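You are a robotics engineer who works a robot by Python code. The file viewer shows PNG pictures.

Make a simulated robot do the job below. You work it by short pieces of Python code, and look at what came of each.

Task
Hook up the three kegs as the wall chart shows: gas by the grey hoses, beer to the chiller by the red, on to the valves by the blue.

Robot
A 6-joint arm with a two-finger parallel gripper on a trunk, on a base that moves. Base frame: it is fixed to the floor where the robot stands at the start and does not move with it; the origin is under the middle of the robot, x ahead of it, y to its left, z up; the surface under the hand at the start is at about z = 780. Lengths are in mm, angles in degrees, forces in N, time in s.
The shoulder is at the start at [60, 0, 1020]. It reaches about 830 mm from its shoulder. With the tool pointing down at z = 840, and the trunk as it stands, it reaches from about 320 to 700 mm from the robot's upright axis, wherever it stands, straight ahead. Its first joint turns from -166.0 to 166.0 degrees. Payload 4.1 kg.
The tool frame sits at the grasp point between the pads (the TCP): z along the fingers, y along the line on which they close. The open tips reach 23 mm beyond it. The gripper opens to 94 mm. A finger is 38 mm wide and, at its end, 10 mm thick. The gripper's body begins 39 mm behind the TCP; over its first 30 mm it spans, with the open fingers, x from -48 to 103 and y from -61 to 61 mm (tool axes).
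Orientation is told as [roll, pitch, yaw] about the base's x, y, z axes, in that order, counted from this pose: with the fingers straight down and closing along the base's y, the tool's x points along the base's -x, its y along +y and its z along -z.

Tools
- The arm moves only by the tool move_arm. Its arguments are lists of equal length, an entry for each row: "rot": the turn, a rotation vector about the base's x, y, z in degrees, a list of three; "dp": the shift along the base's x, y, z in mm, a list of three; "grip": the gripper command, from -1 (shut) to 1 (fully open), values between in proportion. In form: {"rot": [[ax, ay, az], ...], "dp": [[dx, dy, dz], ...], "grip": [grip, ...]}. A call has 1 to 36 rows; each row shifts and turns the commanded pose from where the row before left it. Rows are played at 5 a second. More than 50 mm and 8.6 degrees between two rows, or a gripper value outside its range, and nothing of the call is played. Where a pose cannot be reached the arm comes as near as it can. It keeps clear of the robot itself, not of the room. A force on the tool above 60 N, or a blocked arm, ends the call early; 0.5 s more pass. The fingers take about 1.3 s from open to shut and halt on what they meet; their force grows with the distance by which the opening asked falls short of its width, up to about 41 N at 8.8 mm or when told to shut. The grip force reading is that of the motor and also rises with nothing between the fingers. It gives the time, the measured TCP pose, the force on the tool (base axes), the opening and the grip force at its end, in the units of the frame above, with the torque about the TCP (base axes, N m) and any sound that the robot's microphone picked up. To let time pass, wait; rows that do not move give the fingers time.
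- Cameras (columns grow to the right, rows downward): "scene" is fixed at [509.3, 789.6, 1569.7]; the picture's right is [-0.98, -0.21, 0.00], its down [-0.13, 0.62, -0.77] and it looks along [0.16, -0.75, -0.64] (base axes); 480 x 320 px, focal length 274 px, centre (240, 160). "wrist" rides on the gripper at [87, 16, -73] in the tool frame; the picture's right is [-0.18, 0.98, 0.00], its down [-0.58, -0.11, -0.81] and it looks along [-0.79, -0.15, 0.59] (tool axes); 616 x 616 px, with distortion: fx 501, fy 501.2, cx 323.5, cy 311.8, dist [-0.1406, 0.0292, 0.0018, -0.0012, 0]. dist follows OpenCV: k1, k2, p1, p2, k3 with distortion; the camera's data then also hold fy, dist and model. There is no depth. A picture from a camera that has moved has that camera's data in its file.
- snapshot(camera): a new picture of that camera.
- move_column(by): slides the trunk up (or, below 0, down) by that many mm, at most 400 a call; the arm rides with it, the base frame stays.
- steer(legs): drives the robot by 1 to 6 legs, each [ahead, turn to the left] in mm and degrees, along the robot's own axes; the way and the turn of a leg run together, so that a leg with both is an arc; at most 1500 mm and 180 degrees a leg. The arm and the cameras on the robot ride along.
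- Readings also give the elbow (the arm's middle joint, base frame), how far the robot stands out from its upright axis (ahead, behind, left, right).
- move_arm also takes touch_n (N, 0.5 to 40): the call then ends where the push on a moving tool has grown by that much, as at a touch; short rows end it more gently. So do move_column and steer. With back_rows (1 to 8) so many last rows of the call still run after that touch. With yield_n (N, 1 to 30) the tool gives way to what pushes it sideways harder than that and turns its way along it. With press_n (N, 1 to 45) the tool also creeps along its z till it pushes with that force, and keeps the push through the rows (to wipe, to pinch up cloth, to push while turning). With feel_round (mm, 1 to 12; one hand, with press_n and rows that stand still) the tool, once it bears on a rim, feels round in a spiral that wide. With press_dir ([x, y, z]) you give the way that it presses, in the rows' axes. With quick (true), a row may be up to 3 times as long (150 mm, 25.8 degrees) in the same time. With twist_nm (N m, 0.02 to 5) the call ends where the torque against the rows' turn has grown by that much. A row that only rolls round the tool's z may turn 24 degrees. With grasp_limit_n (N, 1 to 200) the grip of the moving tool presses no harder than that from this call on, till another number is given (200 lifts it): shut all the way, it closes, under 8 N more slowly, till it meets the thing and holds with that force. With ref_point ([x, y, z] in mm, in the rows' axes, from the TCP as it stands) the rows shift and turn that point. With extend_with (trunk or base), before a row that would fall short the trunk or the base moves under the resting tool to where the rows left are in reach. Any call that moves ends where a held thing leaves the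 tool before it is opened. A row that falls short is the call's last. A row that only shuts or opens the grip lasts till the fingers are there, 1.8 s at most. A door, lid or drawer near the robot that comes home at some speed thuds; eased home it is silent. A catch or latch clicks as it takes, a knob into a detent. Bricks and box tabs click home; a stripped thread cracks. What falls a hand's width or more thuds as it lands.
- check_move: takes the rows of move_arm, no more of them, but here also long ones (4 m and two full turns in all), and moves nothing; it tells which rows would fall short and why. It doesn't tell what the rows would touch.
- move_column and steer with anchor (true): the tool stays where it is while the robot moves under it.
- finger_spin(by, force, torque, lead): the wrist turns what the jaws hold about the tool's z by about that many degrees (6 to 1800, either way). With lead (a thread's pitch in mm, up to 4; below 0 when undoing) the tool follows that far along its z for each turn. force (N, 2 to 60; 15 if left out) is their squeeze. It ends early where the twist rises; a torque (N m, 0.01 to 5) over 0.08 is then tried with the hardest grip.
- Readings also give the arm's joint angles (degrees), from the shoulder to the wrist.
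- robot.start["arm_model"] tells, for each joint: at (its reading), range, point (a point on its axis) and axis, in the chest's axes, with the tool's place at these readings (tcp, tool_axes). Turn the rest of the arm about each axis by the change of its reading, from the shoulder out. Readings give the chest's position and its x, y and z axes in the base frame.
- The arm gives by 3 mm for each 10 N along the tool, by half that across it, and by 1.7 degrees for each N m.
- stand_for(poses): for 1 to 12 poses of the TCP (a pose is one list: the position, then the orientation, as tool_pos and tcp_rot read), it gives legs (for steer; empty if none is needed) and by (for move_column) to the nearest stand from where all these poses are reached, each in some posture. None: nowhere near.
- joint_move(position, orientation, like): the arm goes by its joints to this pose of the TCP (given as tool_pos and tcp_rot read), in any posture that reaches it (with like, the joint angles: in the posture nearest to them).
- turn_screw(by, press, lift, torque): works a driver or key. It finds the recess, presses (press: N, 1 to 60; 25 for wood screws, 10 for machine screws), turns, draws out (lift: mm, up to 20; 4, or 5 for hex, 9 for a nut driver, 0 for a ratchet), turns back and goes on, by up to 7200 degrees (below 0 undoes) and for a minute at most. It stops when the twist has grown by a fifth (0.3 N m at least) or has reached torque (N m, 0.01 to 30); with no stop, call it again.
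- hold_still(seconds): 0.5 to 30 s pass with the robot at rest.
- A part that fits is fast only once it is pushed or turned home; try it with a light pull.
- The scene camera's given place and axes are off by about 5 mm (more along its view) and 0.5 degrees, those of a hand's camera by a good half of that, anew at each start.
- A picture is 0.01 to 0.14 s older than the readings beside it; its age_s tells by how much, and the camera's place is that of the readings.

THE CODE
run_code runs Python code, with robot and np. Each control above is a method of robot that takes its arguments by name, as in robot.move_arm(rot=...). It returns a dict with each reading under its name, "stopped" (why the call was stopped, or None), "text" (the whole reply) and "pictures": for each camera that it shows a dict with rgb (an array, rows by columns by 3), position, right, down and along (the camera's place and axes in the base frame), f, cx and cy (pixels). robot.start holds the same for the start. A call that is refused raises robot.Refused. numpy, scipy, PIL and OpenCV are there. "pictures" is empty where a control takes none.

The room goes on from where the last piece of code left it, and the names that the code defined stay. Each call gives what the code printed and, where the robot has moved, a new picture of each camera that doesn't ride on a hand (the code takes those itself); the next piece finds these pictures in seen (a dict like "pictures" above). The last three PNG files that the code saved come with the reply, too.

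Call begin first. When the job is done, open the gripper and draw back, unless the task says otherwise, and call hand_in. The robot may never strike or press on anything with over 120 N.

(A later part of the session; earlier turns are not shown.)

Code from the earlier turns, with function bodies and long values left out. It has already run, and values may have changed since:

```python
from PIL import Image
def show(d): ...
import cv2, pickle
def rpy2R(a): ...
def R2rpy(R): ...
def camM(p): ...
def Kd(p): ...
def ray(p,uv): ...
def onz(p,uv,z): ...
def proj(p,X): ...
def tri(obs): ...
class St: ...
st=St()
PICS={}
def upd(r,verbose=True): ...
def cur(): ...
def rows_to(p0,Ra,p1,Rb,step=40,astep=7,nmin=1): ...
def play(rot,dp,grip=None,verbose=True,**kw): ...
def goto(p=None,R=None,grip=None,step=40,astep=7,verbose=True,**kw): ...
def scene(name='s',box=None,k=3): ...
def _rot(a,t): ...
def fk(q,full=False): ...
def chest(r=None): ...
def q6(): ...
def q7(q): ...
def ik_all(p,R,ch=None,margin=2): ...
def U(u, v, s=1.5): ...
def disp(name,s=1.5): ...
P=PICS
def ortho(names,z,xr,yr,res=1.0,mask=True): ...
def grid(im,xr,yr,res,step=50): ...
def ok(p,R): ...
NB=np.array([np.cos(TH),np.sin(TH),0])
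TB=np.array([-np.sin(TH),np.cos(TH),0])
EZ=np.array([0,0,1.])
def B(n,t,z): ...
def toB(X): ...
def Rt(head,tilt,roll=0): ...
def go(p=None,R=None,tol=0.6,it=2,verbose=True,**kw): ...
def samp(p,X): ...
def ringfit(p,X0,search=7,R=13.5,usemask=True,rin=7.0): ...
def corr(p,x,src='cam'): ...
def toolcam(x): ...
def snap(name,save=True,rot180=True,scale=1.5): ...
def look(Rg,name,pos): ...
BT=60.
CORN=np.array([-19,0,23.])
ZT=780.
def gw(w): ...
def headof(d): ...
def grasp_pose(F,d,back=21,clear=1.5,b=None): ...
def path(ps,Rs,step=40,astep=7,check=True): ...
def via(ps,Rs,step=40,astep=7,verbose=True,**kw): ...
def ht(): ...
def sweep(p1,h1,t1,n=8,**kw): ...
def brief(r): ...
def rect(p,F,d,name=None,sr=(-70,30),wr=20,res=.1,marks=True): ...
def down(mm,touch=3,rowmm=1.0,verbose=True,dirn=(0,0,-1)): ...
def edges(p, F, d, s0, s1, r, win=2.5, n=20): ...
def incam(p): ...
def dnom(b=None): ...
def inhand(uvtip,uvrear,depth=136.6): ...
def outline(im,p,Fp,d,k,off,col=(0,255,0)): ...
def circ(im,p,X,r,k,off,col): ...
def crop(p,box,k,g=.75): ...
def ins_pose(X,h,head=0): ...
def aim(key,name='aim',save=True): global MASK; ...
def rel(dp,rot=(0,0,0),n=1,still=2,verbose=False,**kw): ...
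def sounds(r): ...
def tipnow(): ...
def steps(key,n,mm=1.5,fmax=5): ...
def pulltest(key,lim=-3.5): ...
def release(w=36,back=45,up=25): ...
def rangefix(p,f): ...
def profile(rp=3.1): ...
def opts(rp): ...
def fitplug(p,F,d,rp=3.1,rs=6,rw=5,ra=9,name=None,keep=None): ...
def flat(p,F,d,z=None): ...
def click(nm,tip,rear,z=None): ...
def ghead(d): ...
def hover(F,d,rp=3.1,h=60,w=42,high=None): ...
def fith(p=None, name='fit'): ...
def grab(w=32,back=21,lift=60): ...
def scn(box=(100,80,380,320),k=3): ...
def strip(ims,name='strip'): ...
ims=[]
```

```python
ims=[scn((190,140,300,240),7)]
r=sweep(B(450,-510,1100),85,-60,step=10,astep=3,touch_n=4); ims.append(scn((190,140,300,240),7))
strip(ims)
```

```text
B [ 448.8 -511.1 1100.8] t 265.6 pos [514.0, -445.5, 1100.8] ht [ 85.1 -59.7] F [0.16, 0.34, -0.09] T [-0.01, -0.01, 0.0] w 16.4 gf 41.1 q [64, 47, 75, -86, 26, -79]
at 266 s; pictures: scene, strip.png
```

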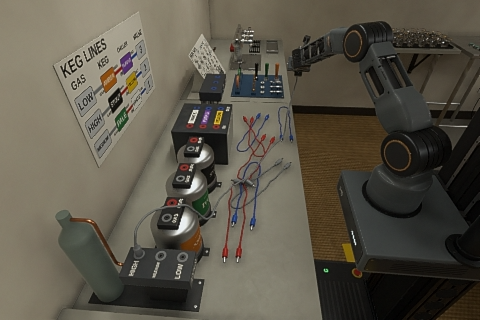

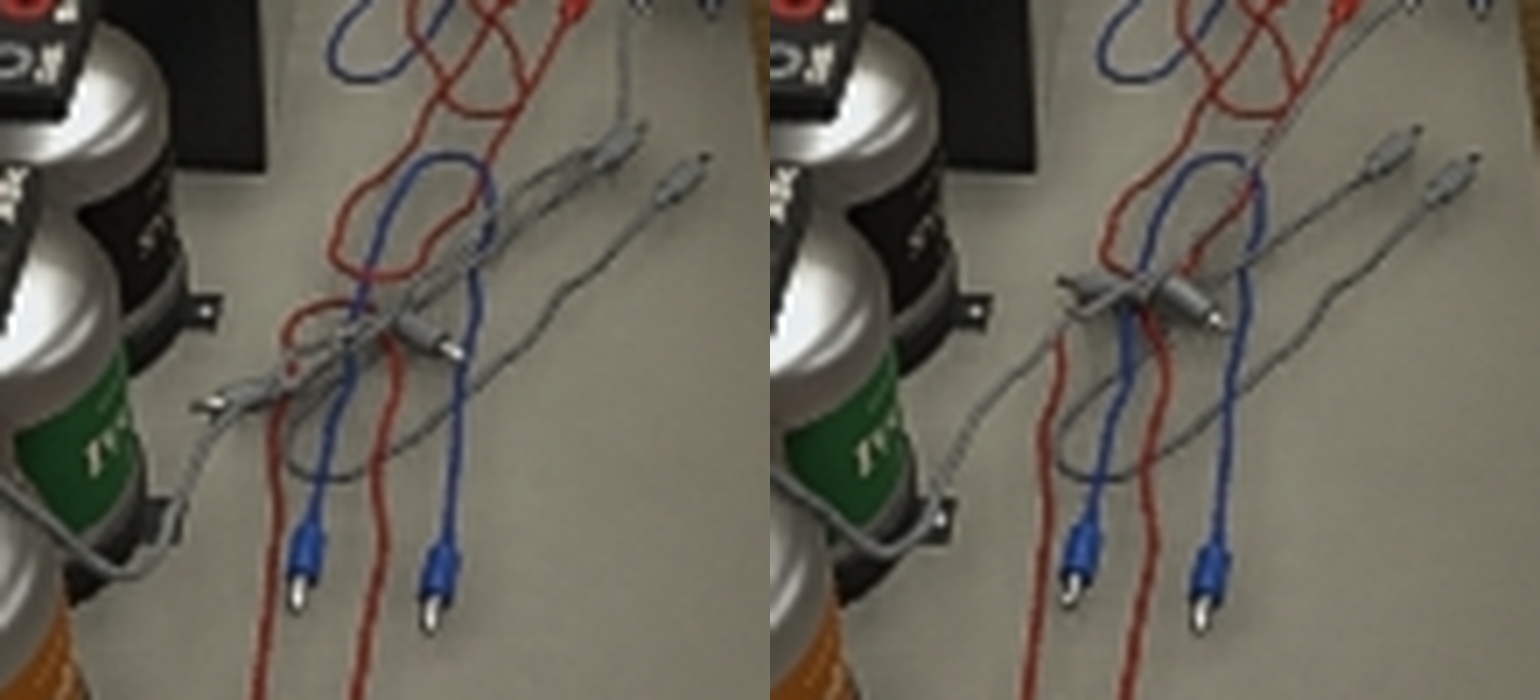

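```python
ims=[]
for n,t,z in ((440,-530,1150),(430,-545,1200)):
    r=sweep(B(n,t,z),85,-60,step=10,astep=3,touch_n=3); ims.append(scn((190,120,300,230),7))
    if r['stopped']: break
strip(ims)
```

```text
B [ 440.2 -531.3 1150. ] t 268.6 pos [508.2, -466.6, 1150.0] ht [ 85.  -60.2] F [0.31, 0.48, -0.89] T [-0.03, -0.02, 0.0] w 16.4 gf 40.9 q [66, 46, 68, -71, 26, -96]  
B [ 430.8 -543.4 1198.8] t 271.6 pos [500.6, -479.9, 1198.8] ht [ 84.8 -60.2] F [0.32, 0.21, -0.36] T [-0.03, 0.0, -0.04] w 16.4 gf 41.1 q [67, 45, 61, -56, 28, -113]
at 272 s; pictures: scene, strip.png
```

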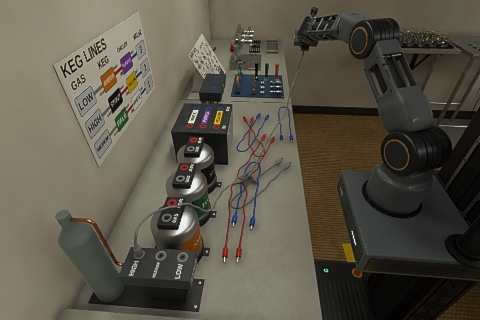

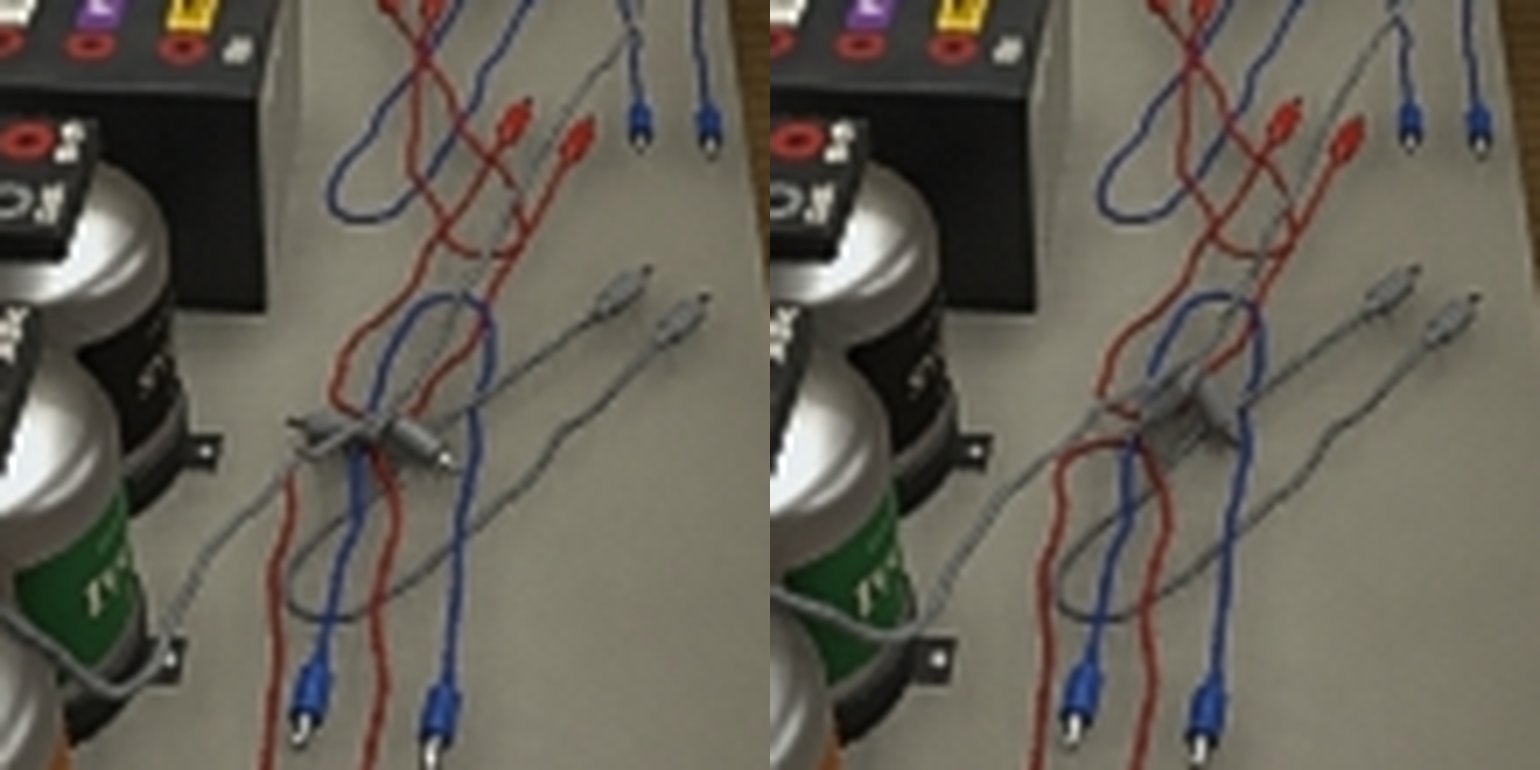

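```python
ims=[]
for n,t,z in ((420,-545,1250),(400,-545,1295)):
    r=sweep(B(n,t,z),85,-60,step=10,astep=3,touch_n=3); ims.append(scn((190,120,300,230),7))
    if r['stopped']: break
strip(ims)
```

```text
B [ 418.2 -544.4 1251.4] t 274.8 pos [488.2, -482.6, 1251.4] ht [ 85.  -59.7] F [-0.08, -0.08, -0.56] T [-0.02, -0.02, 0.0] w 16.4 gf 40.7 q [68, 43, 55, -44, 33, -127]  
B [ 402.6 -546.3 1294.4] t 277.4 pos [473.0, -486.6, 1294.4] ht [ 84.9 -60.3] F [0.44, 0.6, -0.35] T [-0.06, 0.01, 0.01] w 16.4 gf 41.0 q [70, 42, 51, -38, 36, -136]
at 278 s; pictures: scene, strip.png
```

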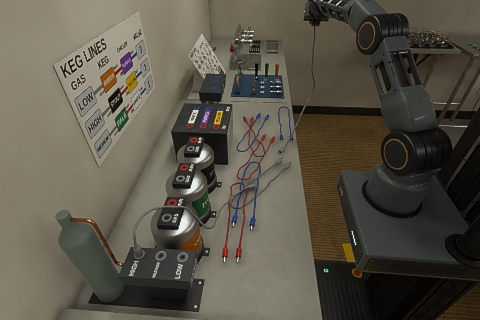

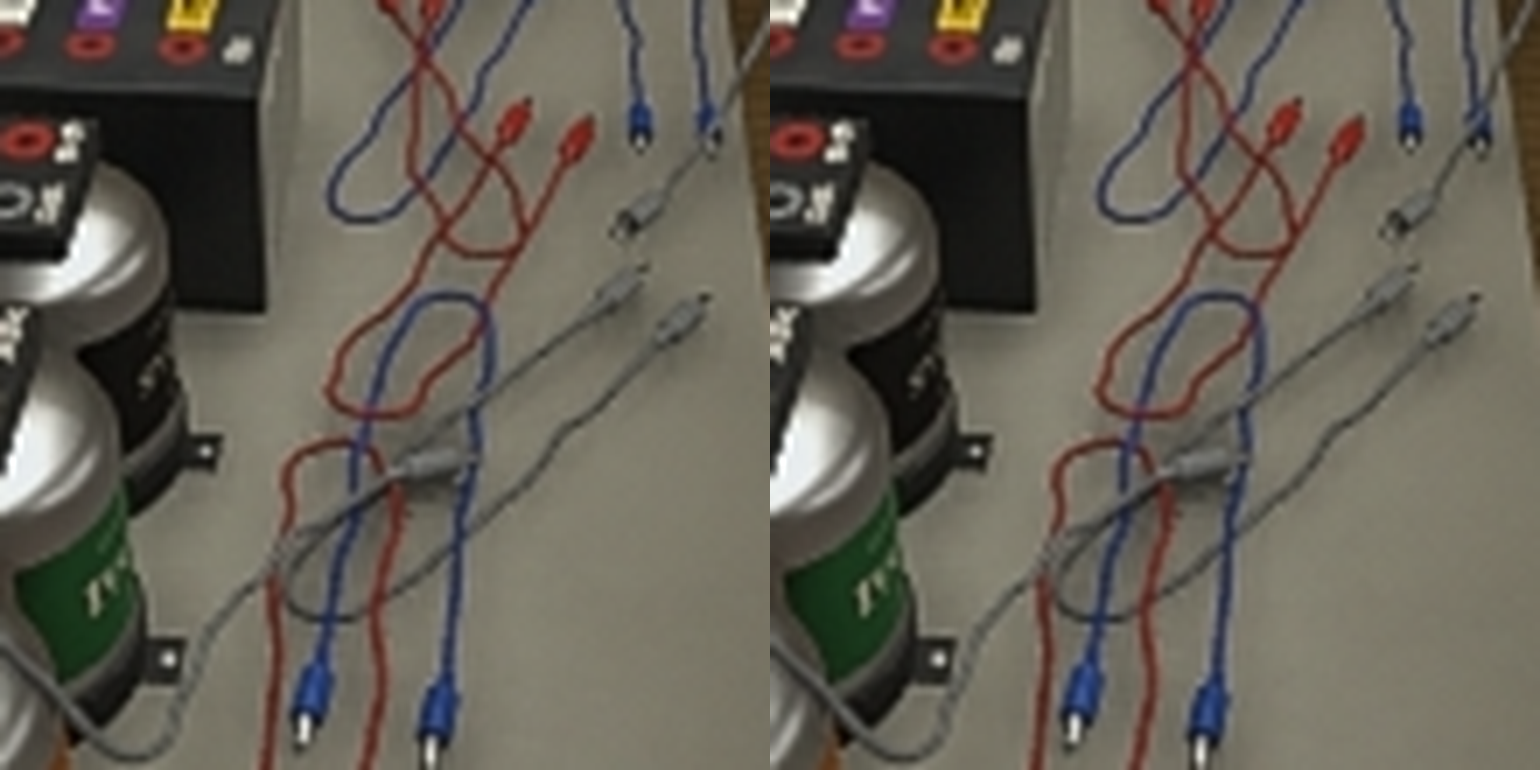

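```python
ims=[]
sweep(B(480,-400,1250),70,-45,step=20,astep=4)
sweep(B(500,-150,1200),0,-25,step=20,astep=4); ims.append(scn((190,100,370,320),3))
sweep(B(490,100,1100),-70,-40,step=20,astep=4); ims.append(scn((190,100,370,320),3))
sweep(B(490,300,900),-90,-60,step=20,astep=4); ims.append(scn((190,100,370,320),3))
strip(ims)
```

```text
B [ 480.2 -400.8 1248.4] t 281.3 pos [530.1, -331.9, 1248.4] ht [ 70.4 -44.8] F [-0.07, 0.19, -0.41] T [-0.05, 0.02, 0.0] w 16.4 gf 40.7 q [55, 29, 72, -43, 57, -109]  
B [ 501.  -149.  1201.2] t 287.1 pos [516.6, -79.6, 1201.2] ht [  0.1 -25. ] F [0.15, 0.27, -0.59] T [0.02, 0.01, -0.01] w 16.4 gf 40.0 q [40, 17, 92, -16, 91, -38]  
B [ 487.6   99.  1100.6] t 292.6 pos [469.6, 164.3, 1100.6] ht [-70.2 -40.3] F [0.13, 0.64, -0.36] T [0.02, 0.02, 0.02] w 16.4 gf 40.7 q [27, 8, 129, 27, 77, 29]  
B [490.6 302.3 900.3] t 296.8 pos [445.0, 366.1, 900.3] ht [-90.  -59.4] F [0.39, 0.56, -0.61] T [0.04, -0.01, -0.03] w 16.4 gf 40.8 q [-2, 48, 137, 94, 60, -6]
at 297 s; pictures: scene, strip.png
```

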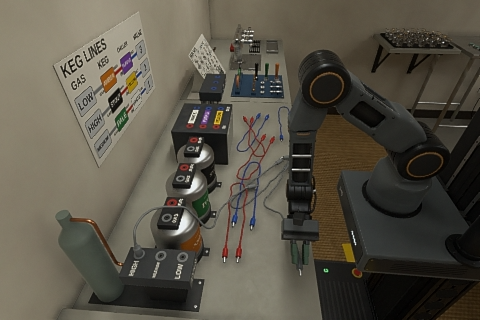

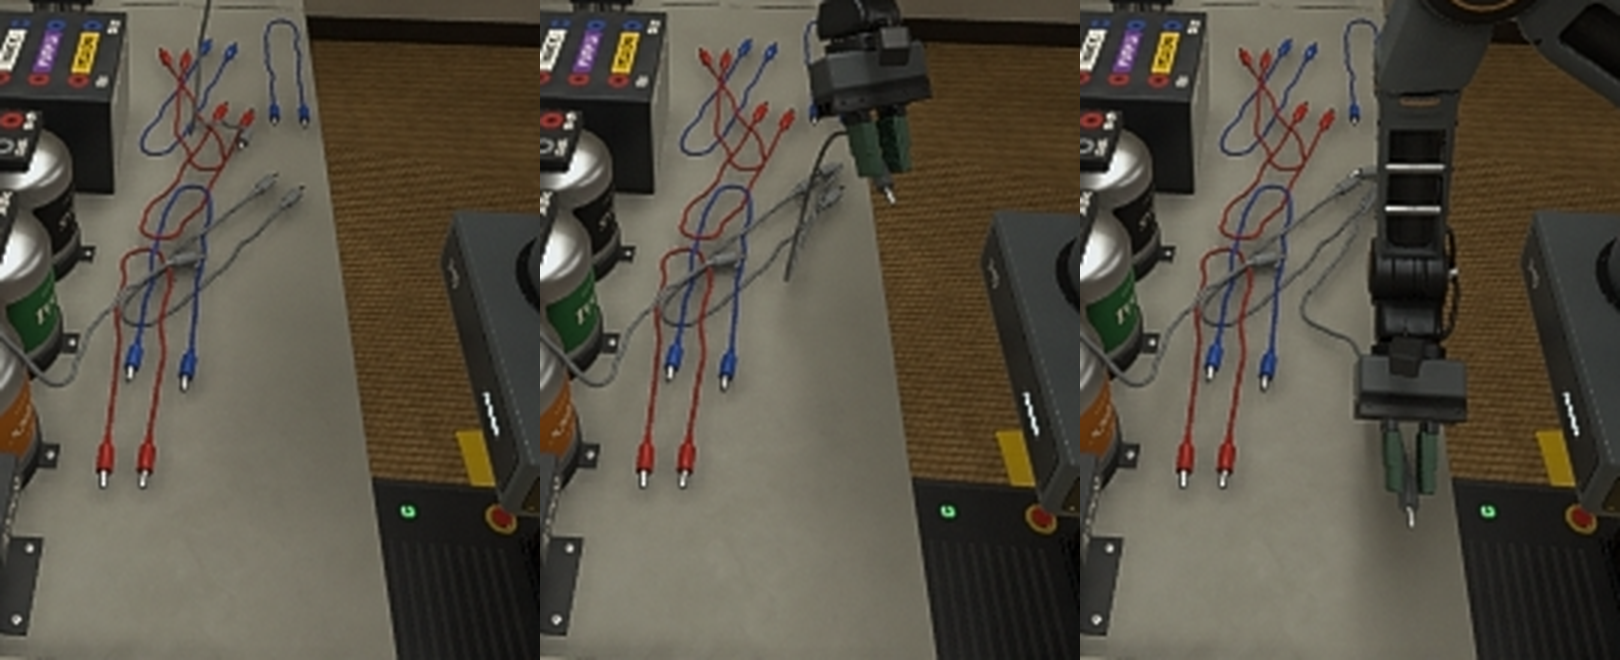

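```python
def putdown(n,t,head,w=40,lift=90):
    R=Rt(head,-BT); pg=B(n,t,ZT)-(R@CORN)[2]*EZ
    sweep(pg+[0,0,30],head,-BT,step=15,verbose=False)
    via([pg+[0,0,5]],[R],step=6,verbose=False,touch_n=5)
    if not st.last['stopped']: down(12,verbose=False)
    p,R=cur(); print('corner z',round((p+R@CORN)[2],1))
    rel([0,0,1]); rel([0,0,0],grip=gw(w),still=3); snap('put'); rel([0,0,lift],n=6,verbose=True)
putdown(520,345,-95)
sweep(B(560,200,1060),0,-25,step=30,grip=1)
sweep(B(570,0,1020),10,-20,step=30); snap('b1')
sweep(B(500,-160,1020),10,-20,step=30); snap('b2')
```

```text
t 302.4 pos [467.8, 412.8, 808.4] ht [-95.2 -59.9] F [-1.0, -0.4, 0.8] T [0.02, 0.01, -0.01] w 16.4 gf 40.9 q [-10, 68, 122, 110, 63, -10] STOP: stopped in row 7: the force on the tool changed by as much as was asked; the commanded pose now lies on the row's line, as far along as the tool got
   >> stopped in row 7: the force on the tool changed by as much as was asked; the commanded pose now lies on the row's line, as far along as the tool got
corner z 780.4
t 306.5 pos [468.7, 411.5, 899.5] ht [-95.2 -59.7] F [0.22, 0.24, 0.14] T [0.0, 0.0, 0.02] w 39.5 gf 0.0 q [-10, 49, 133, 106, 60, -2]  
B [ 560.2  202.7 1061.5] t 310.1 pos [527.5, 276.9, 1061.5] ht [  0.  -25.1] F [0.15, -0.37, 0.54] T [-0.01, -0.02, 0.02] w 93.4 gf 0.1 q [-8, 21, 113, 4, 71, 6]  
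B [ 570.3   -2.9 1018.2] t 312.4 pos [565.4, 74.5, 1018.2] ht [ 10.2 -19.9] F [0.07, -0.42, -0.35] T [0.0, -0.01, 0.0] w 93.4 gf 0.0 q [18, 27, 111, -11, 60, -22]  
B [ 500.3 -158.9 1020.8] t 314.4 pos [517.2, -89.5, 1020.8] ht [ 10.1 -19.9] F [0.32, -0.98, 0.18] T [0.02, 0.01, 0.01] w 93.4 gf 0.0 q [41, 30, 106, -18, 58, -40]
at 314 s; pictures: scene, put.png, b1.png, b2.png
```

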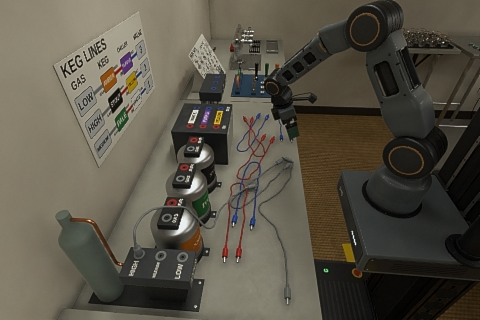

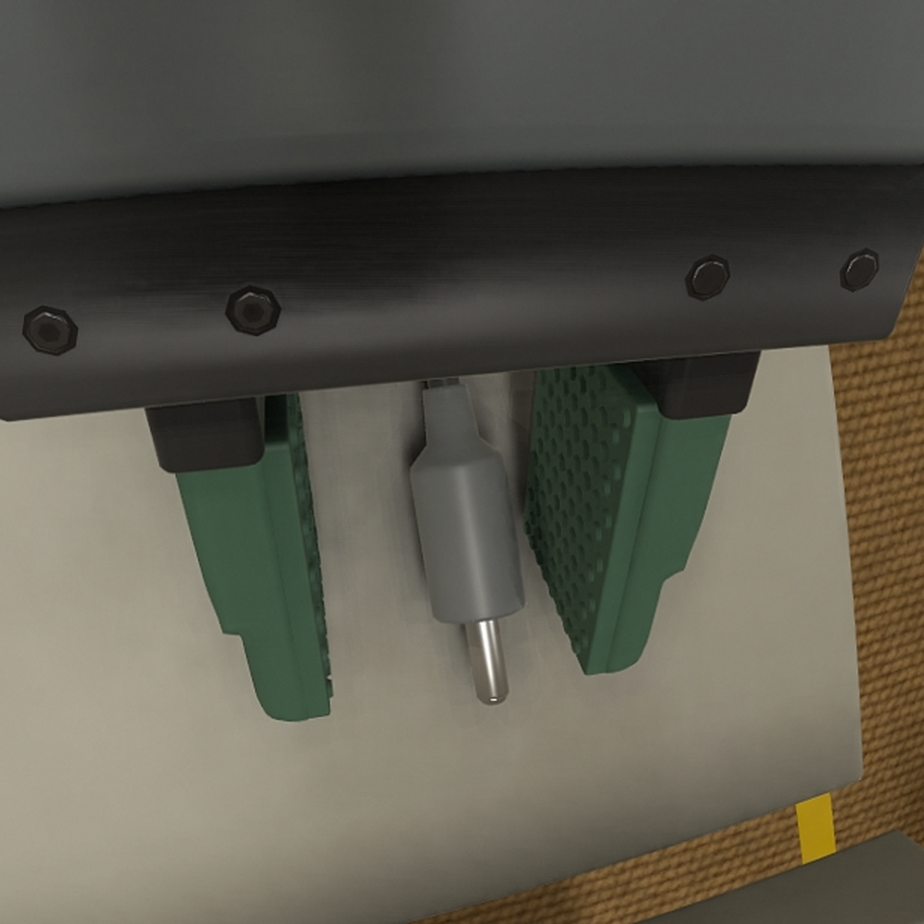

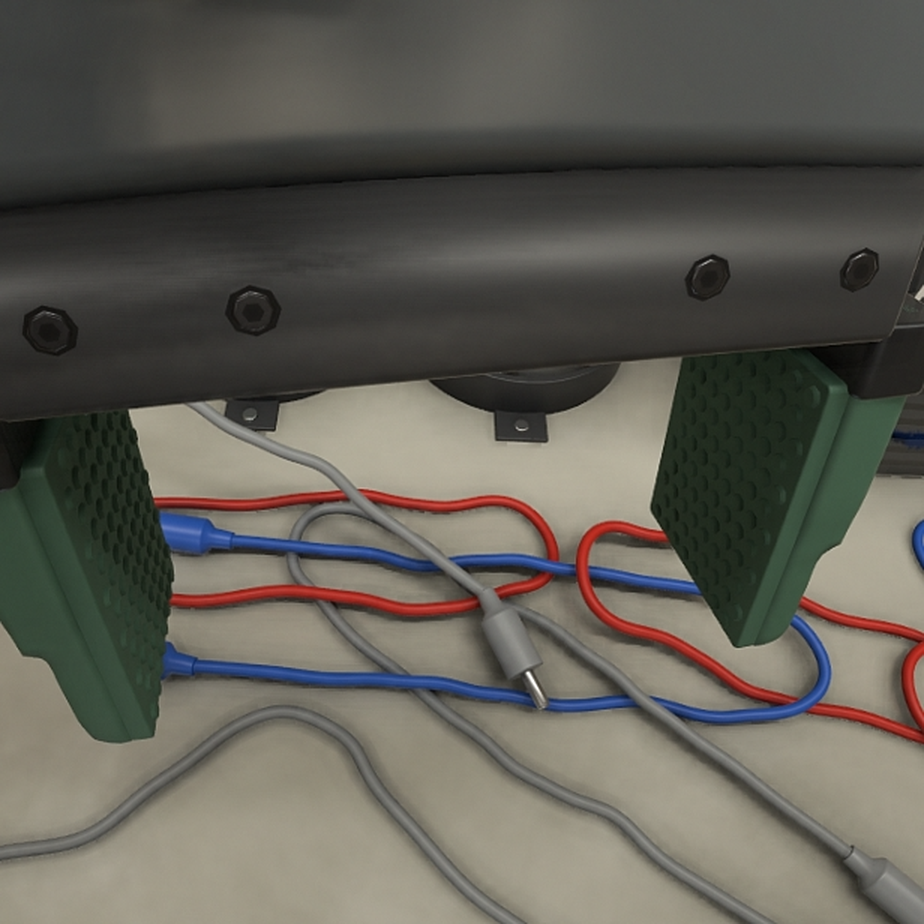

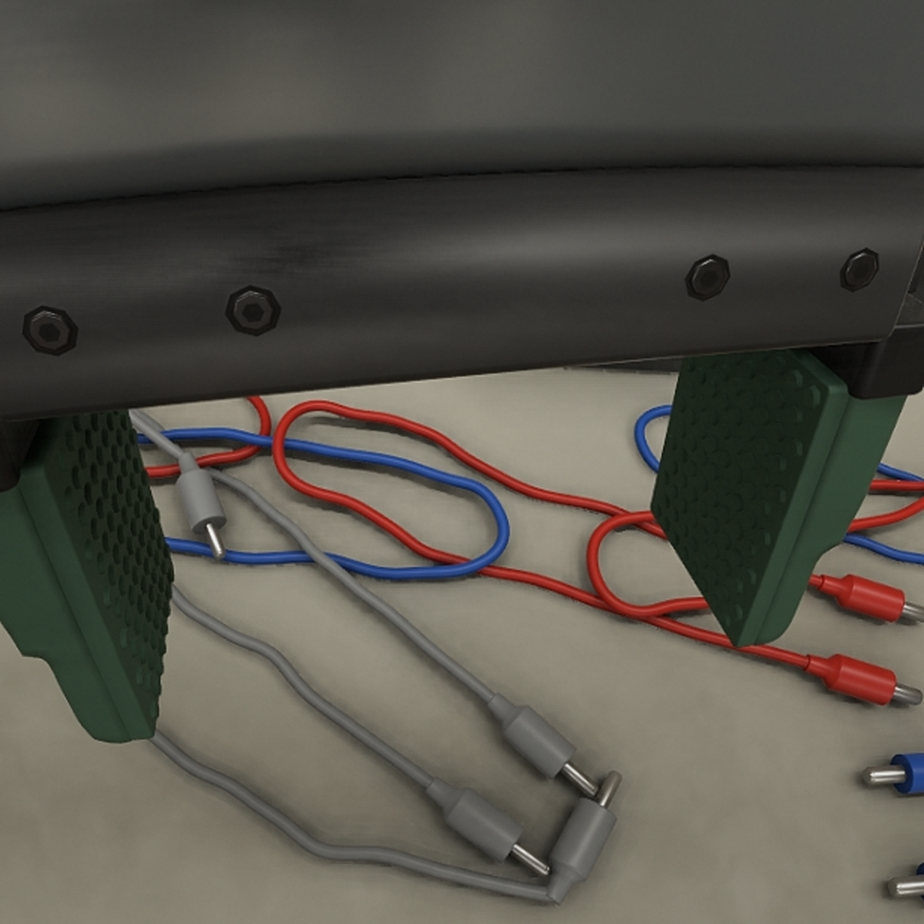

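```python
tip,e1=tri([(P['b1'],U(543,707)),(P['b2'],U(220,557))]); rear,e2=tri([(P['b1'],U(488,593)),(P['b2'],U(187,457))]); print(toB(tip),toB(rear),e1,e2,np.linalg.norm(tip-rear))
d=(tip-rear)/np.linalg.norm(tip-rear); C=(tip+rear)/2-2*d; hh=headof(-d); print(hh,d)
sweep(np.r_[C[:2],870],hh,0,grip=gw(32),step=30)
def mark(nm,pts,name=None):
    p=PICS[nm]; im=cv2.resize(p['rgb'],(924,924),interpolation=cv2.INTER_CUBIC)
    for X in pts: cv2.circle(im,tuple(((proj(p,np.array(X))+.5)*1.5-.5).round().astype(int).tolist()),3,(0,255,0),-1)
    Image.fromarray(im[::-1,::-1]).save((name or nm)+'.png')
snap('hv',save=False); mark('hv',[tip,rear,C])
```

```text
[603.  -66.2 784.8] [654.4 -42.  793.8] [array([ 0.2, -0.6]), array([-0.3,  0.5])] [array([-0., -0.]), array([-0.,  0.])] 57.4816313829509
25.255893295936797 [-0.8 -0.5 -0.2]
B [630.4 -54.2 870. ] t 316.6 pos [631.9, 31.9, 870.0] ht [25.4 -0.2] F [0.14, 0.2, -0.62] T [0.0, 0.01, -0.01] w 31.6 gf 0.2 q [26, 49, 103, -1, 28, -51]
at 317 s; pictures: scene, hv.png
```

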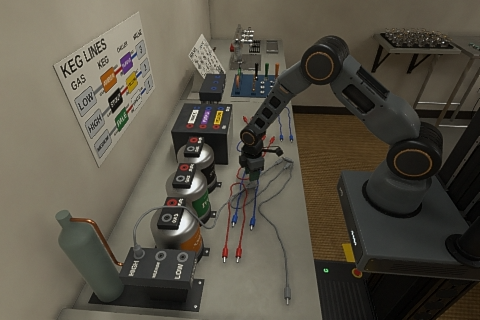

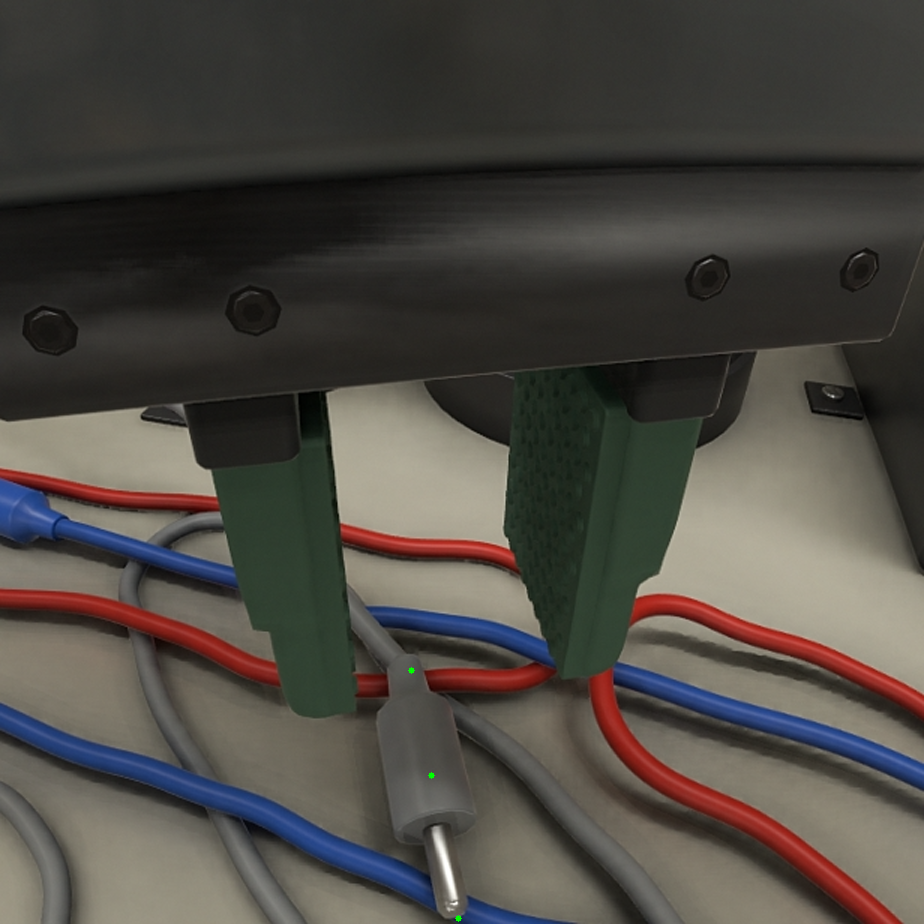

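```python
dh=np.r_[d[:2],0]; dh/=np.linalg.norm(dh)
via([np.r_[C[:2],830]+4*dh],[Rt(hh,0)],step=10)
via([np.r_[C[:2],810.5]+4*dh],[Rt(hh,0)],step=2,touch_n=3)
snap('pre')
rel([0,0,0],grip=-1,still=3,verbose=True)
rel([0,0,50],n=6,verbose=True); snap('ih')
```

```text
B [627.2 -55.8 827.9] t 318.1 pos [629.0, 29.8, 827.9] ht [25.3 -0. ] F [-0.35, 0.24, 0.23] T [-0.01, 0.0, -0.01] w 31.6 gf 0.1 q [26, 55, 100, 0, 25, -52]  
B [626.8 -52.3 812.1] t 320.5 pos [628.1, 33.3, 812.1] ht [24.8 -0.2] F [0.02, -0.02, 0.44] T [0.03, -0.02, 0.04] w 31.6 gf 0.1 q [26, 58, 100, 0, 23, -51]  
t 322.1 pos [628.1, 33.4, 812.1] ht [24.8 -0.2] F [0.12, 0.09, 0.29] T [-0.02, 0.01, 0.0] w 16.5 gf 41.2 q [26, 58, 100, 0, 23, -51]  
t 323.8 pos [628.3, 32.0, 862.7] ht [24.8 -0.2] F [-0.16, -0.04, 0.2] T [0.01, -0.02, 0.03] w 16.5 gf 41.2 q [26, 50, 103, 0, 27, -51]
at 324 s; pictures: scene, pre.png, ih.png
```

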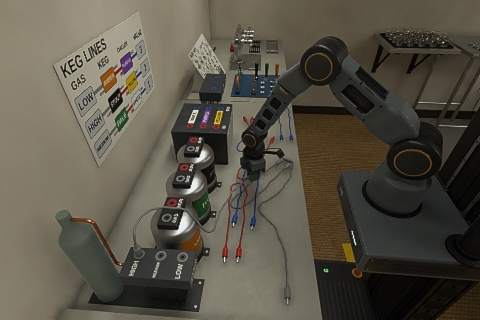

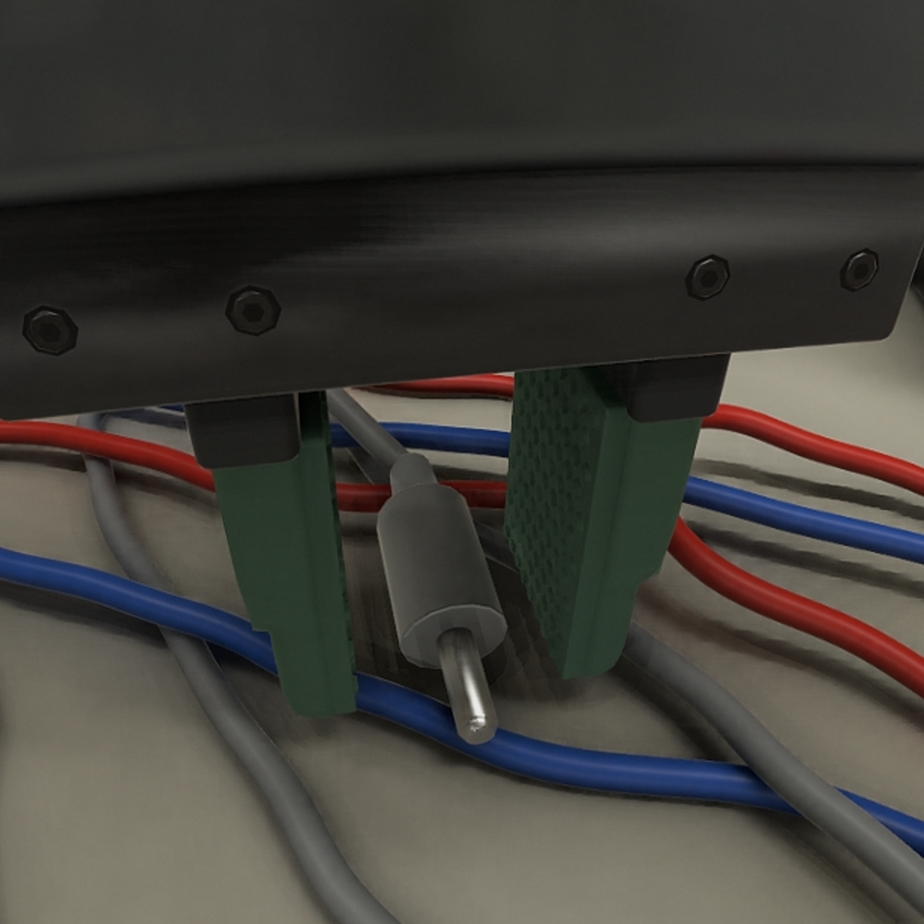

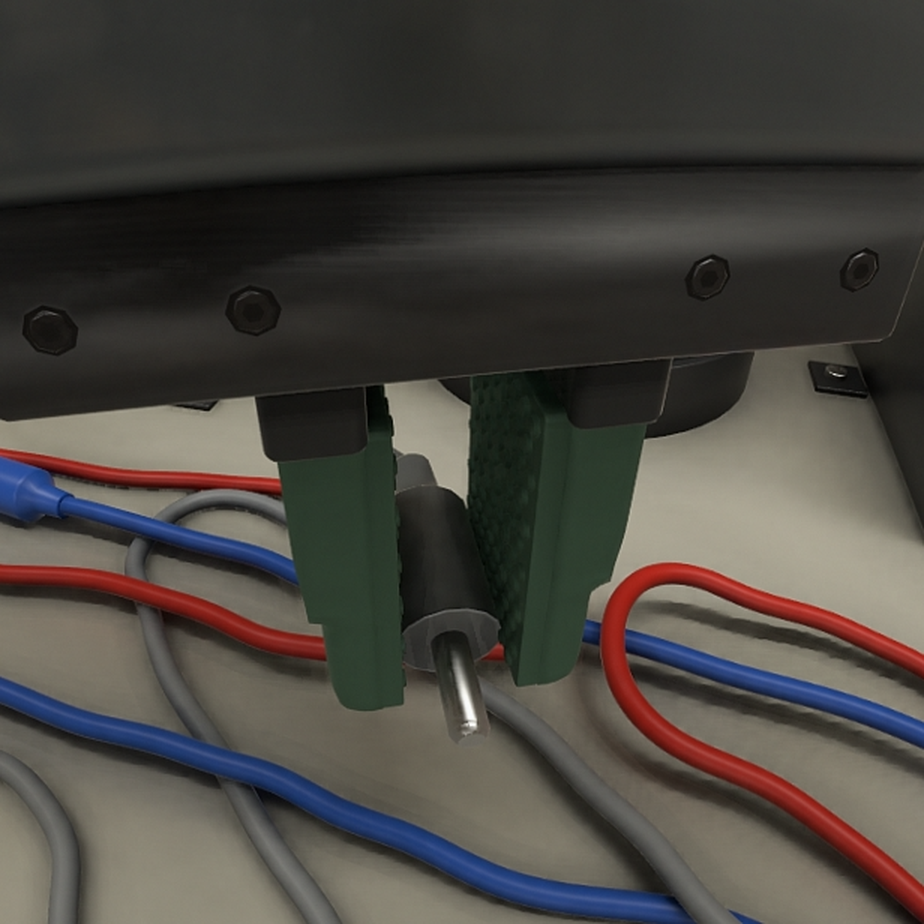

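```python
def layflat(n,t,h,w=36,z=806):
    sweep(B(n,t,845),h,0,step=15,astep=5,verbose=False)
    via([B(n,t,z)],[Rt(h,0)],step=3,touch_n=3)
    rel([0,0,0],grip=gw(w),still=3); rel([0,0,70],n=5); snap('put')
sweep(B(600,100,890),-30,0,step=15,astep=5)
layflat(585,235,-78,z=808)
```

```text
B [600.3 101.7 888.4] t 327.5 pos [580.9, 182.2, 888.4] ht [-29.6  -0.1] F [-0.24, -0.06, -0.15] T [0.01, 0.0, -0.01] w 16.5 gf 41.0 q [6, 39, 120, 0, 21, 23]  
t 334.8 pos [546.2, 312.7, 808.9] ht [-78.3   0.1] F [-0.04, -0.12, 1.52] T [0.01, 0.0, 0.0] w 16.5 gf 40.8 q [-15, 53, 117, 0, 11, 93] STOP: stopped in row 15: the force on the tool changed by as much as was asked; the commanded pose now lies on the row's line, as far along as the tool got
   >> stopped in row 15: the force on the tool changed by as much as was asked; the commanded pose now lies on the row's line, as far along as the tool got
B [583.6 235.7 808.9] t 334.8 pos [546.2, 312.7, 808.9] ht [-78.3   0.1] F [-0.04, -0.12, 1.52] T [0.01, 0.0, 0.0] w 16.5 gf 40.8 q [-15, 53, 117, 0, 11, 93] STOP: stopped in row 15: the force on the tool changed by as much as was asked; the commanded pose now lies on the row's line, as far along as the tool got
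   >> stopped in row 15: the force on the tool changed by as much as was asked; the commanded pose now lies on the row's line, as far along as the tool got
at 338 s; pictures: scene, put.png
```

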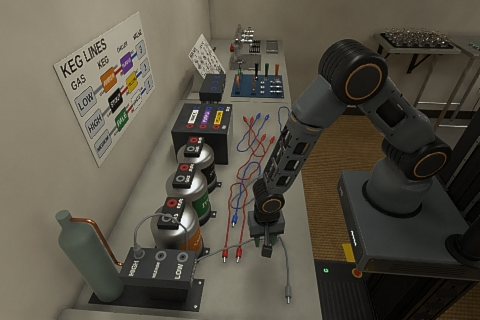

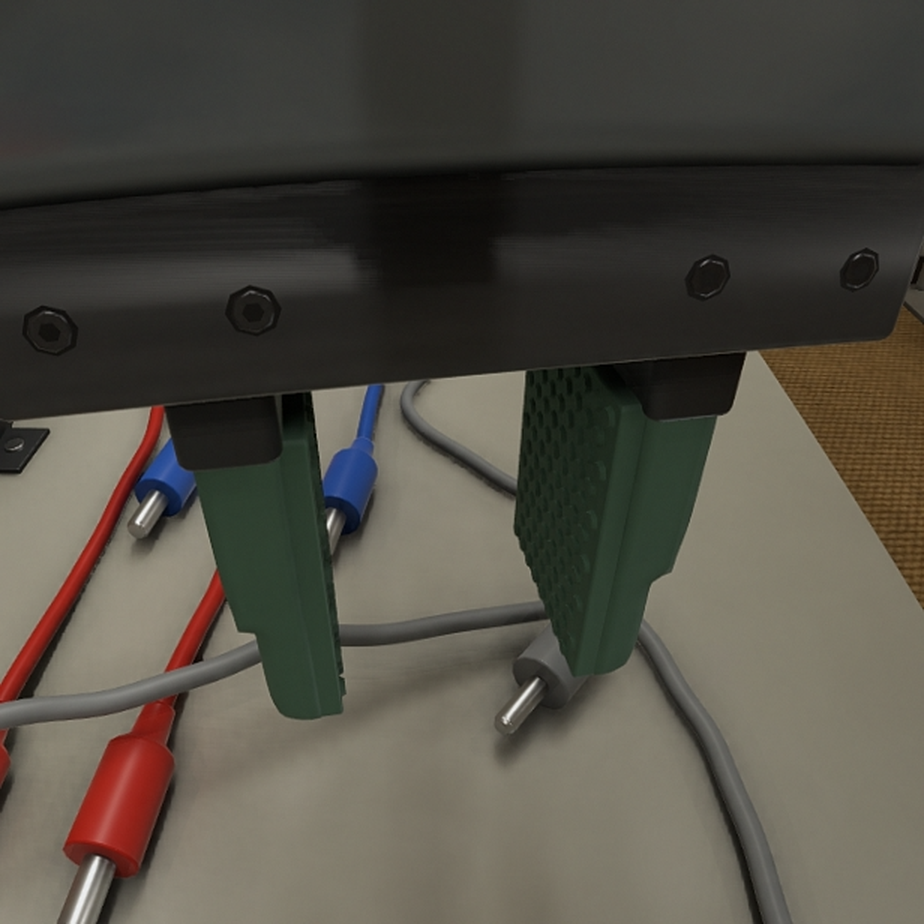

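```python
sweep(B(560,230,1000),-78,-25,step=30,grip=1); snap('b1')
sweep(B(580,230,1020),0,-20,step=30); snap('b2')
```

```text
B [561.6 229.3 998.3] t 339.8 pos [525.3, 303.4, 998.3] ht [-78.  -24.9] F [-0.15, -0.14, 0.55] T [-0.03, 0.04, -0.01] w 93.5 gf 0.1 q [-2, 21, 128, 38, 42, 48]  
B [ 580.4  230.5 1021.1] t 343.5 pos [543.8, 307.1, 1021.1] ht [  0.1 -20.2] F [0.28, 0.0, 0.41] T [-0.01, -0.03, 0.0] w 93.5 gf 0.0 q [-12, 26, 112, 4, 62, 9]
at 344 s; pictures: scene, b1.png, b2.png
```

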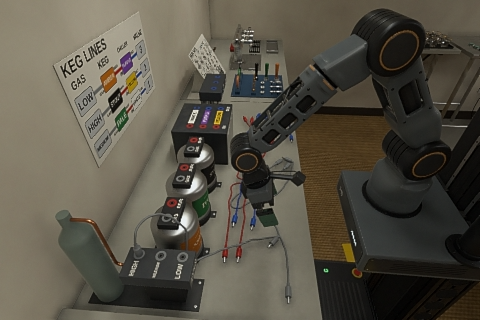

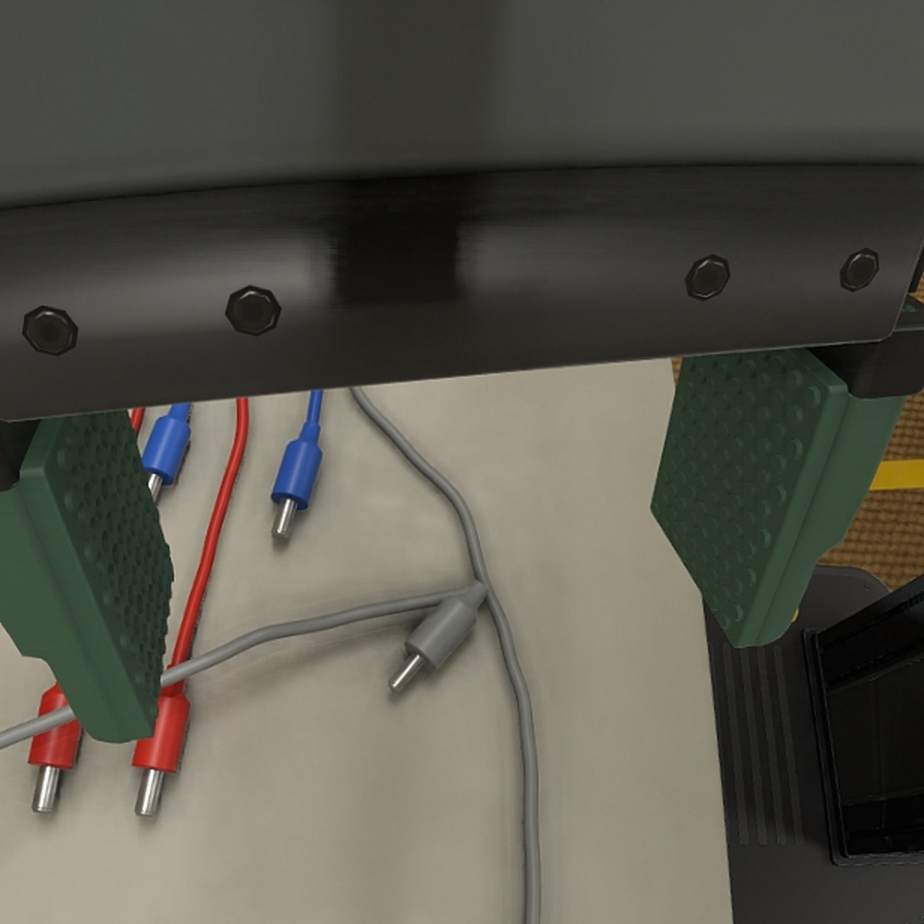

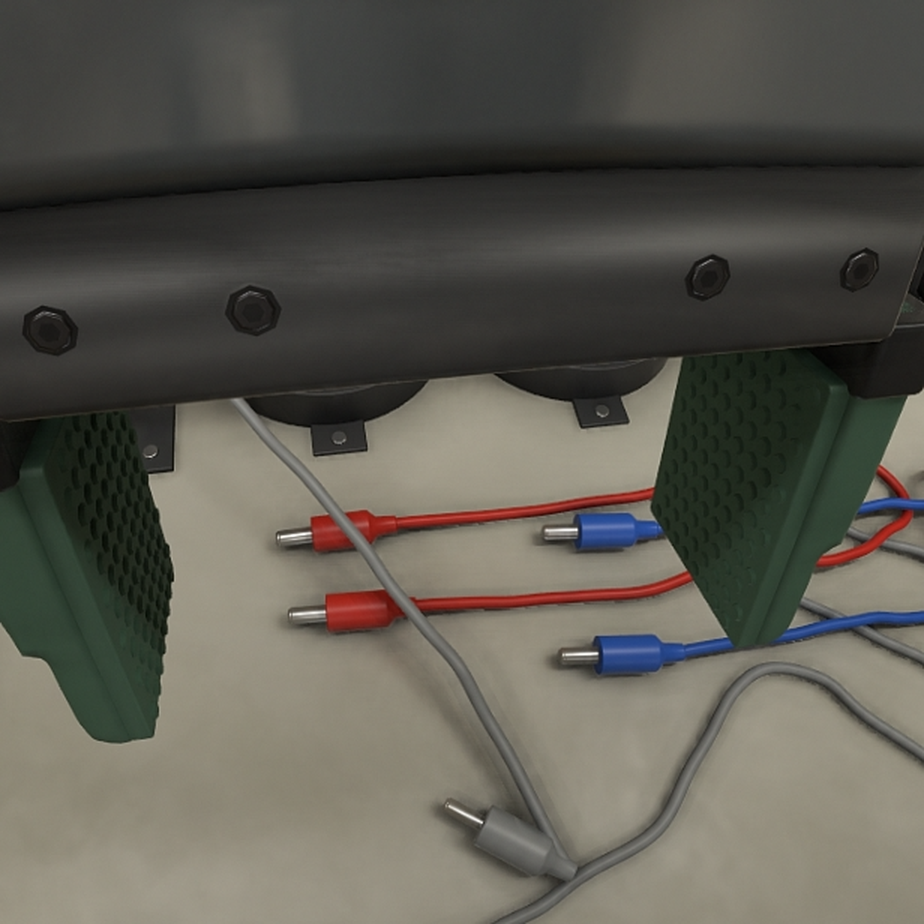

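```python
tip,e1=tri([(P['b1'],U(392,689)),(P['b2'],U(445,802))]); rear,e2=tri([(P['b1'],U(483,586)),(P['b2'],U(575,873))]); print(toB(tip),toB(rear),e1,e2,np.linalg.norm(tip-rear))
F,d=click('b1',(392,689),(483,586))
F,d,sc,x=fitplug(P['b1'],F,d,rs=4,rw=3,ra=6); F,d=flat(P['b1'],F,d); print(toB(F),headof(d),x)
hh=headof(-d); C=F+22*d
sweep(np.r_[C[:2],900],hh,0,grip=gw(26),step=30)
via([np.r_[C[:2],825]],[Rt(hh,0)],step=15)
snap('hv',save=False); mark('hv',[F+18*d,F,F-42*d])
```

```text
[567.  214.9 786.6] [529.8 167.2 786.8] [array([0.2, 0.3]), array([ 0.3, -0.3])] [array([0.1, 0.1]), array([ 0.1, -0.2])] 60.50011793899571
plug F [555.7 201.1 788. ] head 52.2 len 60.4
[554.5 200.5 788. ] 57.30244627497173 [-1.2 -0.5  5.1]
B [564.6 218.2 900.7] t 348.9 pos [529.8, 292.8, 900.7] ht [-122.9    0.1] F [0.43, -0.16, 0.0] T [0.0, 0.01, 0.0] w 25.6 gf 0.1 q [-13, 34, 127, 0, 18, 135]  
B [568.2 217.9 827.1] t 350.6 pos [533.4, 293.0, 827.1] ht [-122.9    0.1] F [0.43, -0.26, -0.13] T [0.0, 0.0, -0.05] w 25.6 gf 0.0 q [-13, 49, 122, 0, 10, 135]
at 351 s; pictures: scene, hv.png
```

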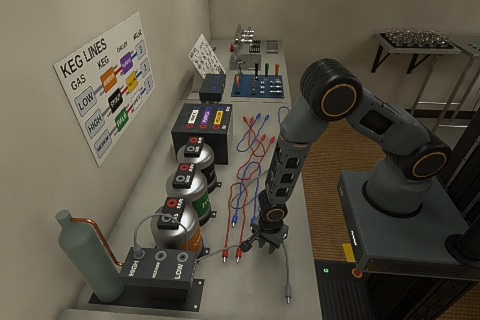

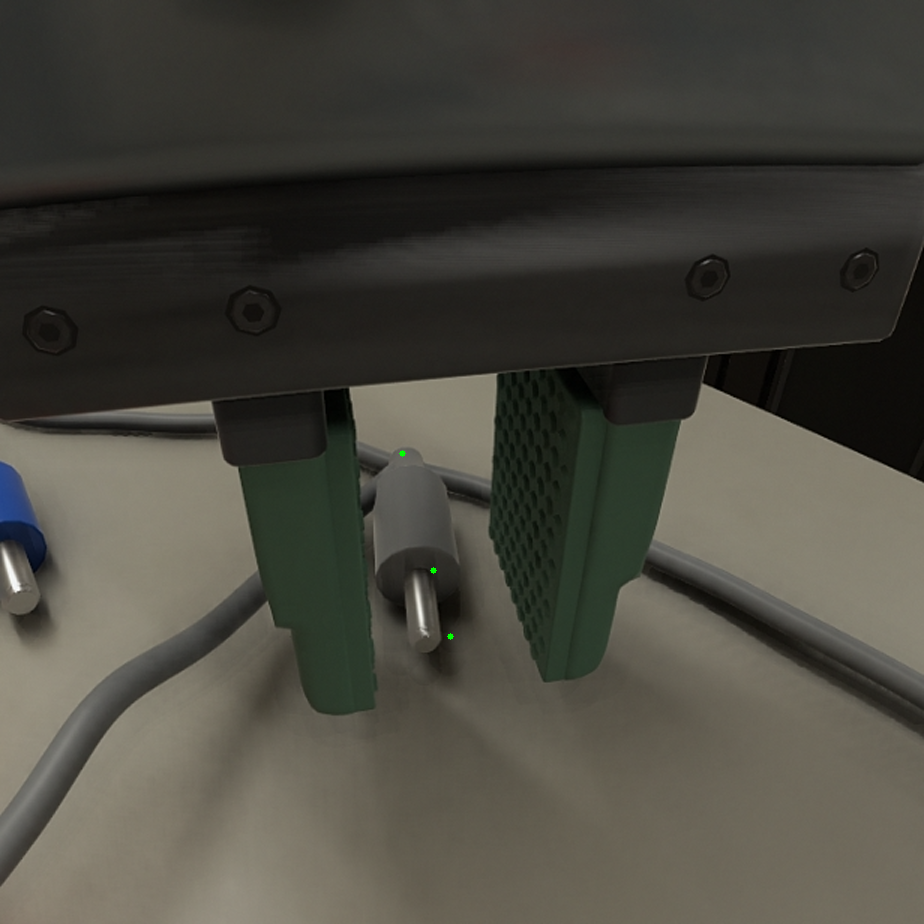

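```python
F,d=click('hv',(425,638),(403,457),z=787.5)
hh=headof(-d); C=F+22*d; rear=F-42*d
via([np.r_[C[:2],820]],[Rt(hh,0)],step=10,grip=gw(20),verbose=False)
via([np.r_[C[:2],804.5]],[Rt(hh,0)],step=2,touch_n=3)
rel([0,0,0],grip=-1,still=3,verbose=True,grasp_limit_n=20)
rel([0,0,10],n=2)
hs=np.linspace(hh,0,20)[1:]
def fwd(h): return np.cos(np.radians(h))*NB+np.sin(np.radians(h))*TB
rear2=rear+B(-4,8,0)
via([np.r_[(rear+(rear2-rear)*(h-hh)/(0-hh)-64*fwd(h))[:2],815] for h in hs],[Rt(h,0) for h in hs],step=10)
down(12,touch=2.5)
rel([0,0,0],grip=gw(20),still=3,grasp_limit_n=200); rel([0,0,70],n=5); snap('put')
```

```text
plug F [557.2 198.6 787.5] head 52.7 len 58.5
B [569.8 214.8 804.7] t 353.5 pos [535.4, 290.1, 804.7] ht [-127.9   -0.2] F [-0.1, -0.01, 0.28] T [-0.02, 0.01, -0.01] w 19.4 gf 0.1 q [-12, 53, 120, 0, 7, 140]  
t 355.5 pos [535.4, 290.3, 804.6] ht [-127.9   -0.2] F [0.05, -0.01, 0.04] T [0.03, -0.02, -0.03] w 5.1 gf 21.5 q [-12, 53, 120, -1, 7, 140]  
B [465.2 172.7 814.3] t 360.9 pos [437.5, 234.2, 814.3] ht [0.2 0.1] F [0.21, -0.36, -0.11] T [0.01, 0.04, 0.02] w 5.2 gf 22.3 q [-7, 48, 141, 2, -10, 4]  
t 363.6 pos [437.0, 234.8, 804.0] ht [0.1 0.4] F [-1.0, -0.3, 1.7] T [0.03, -0.09, -0.02] w 5.2 gf 22.2 q [-7, 51, 140, 2, -11, 5]
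at 367 s; pictures: scene, put.png
```

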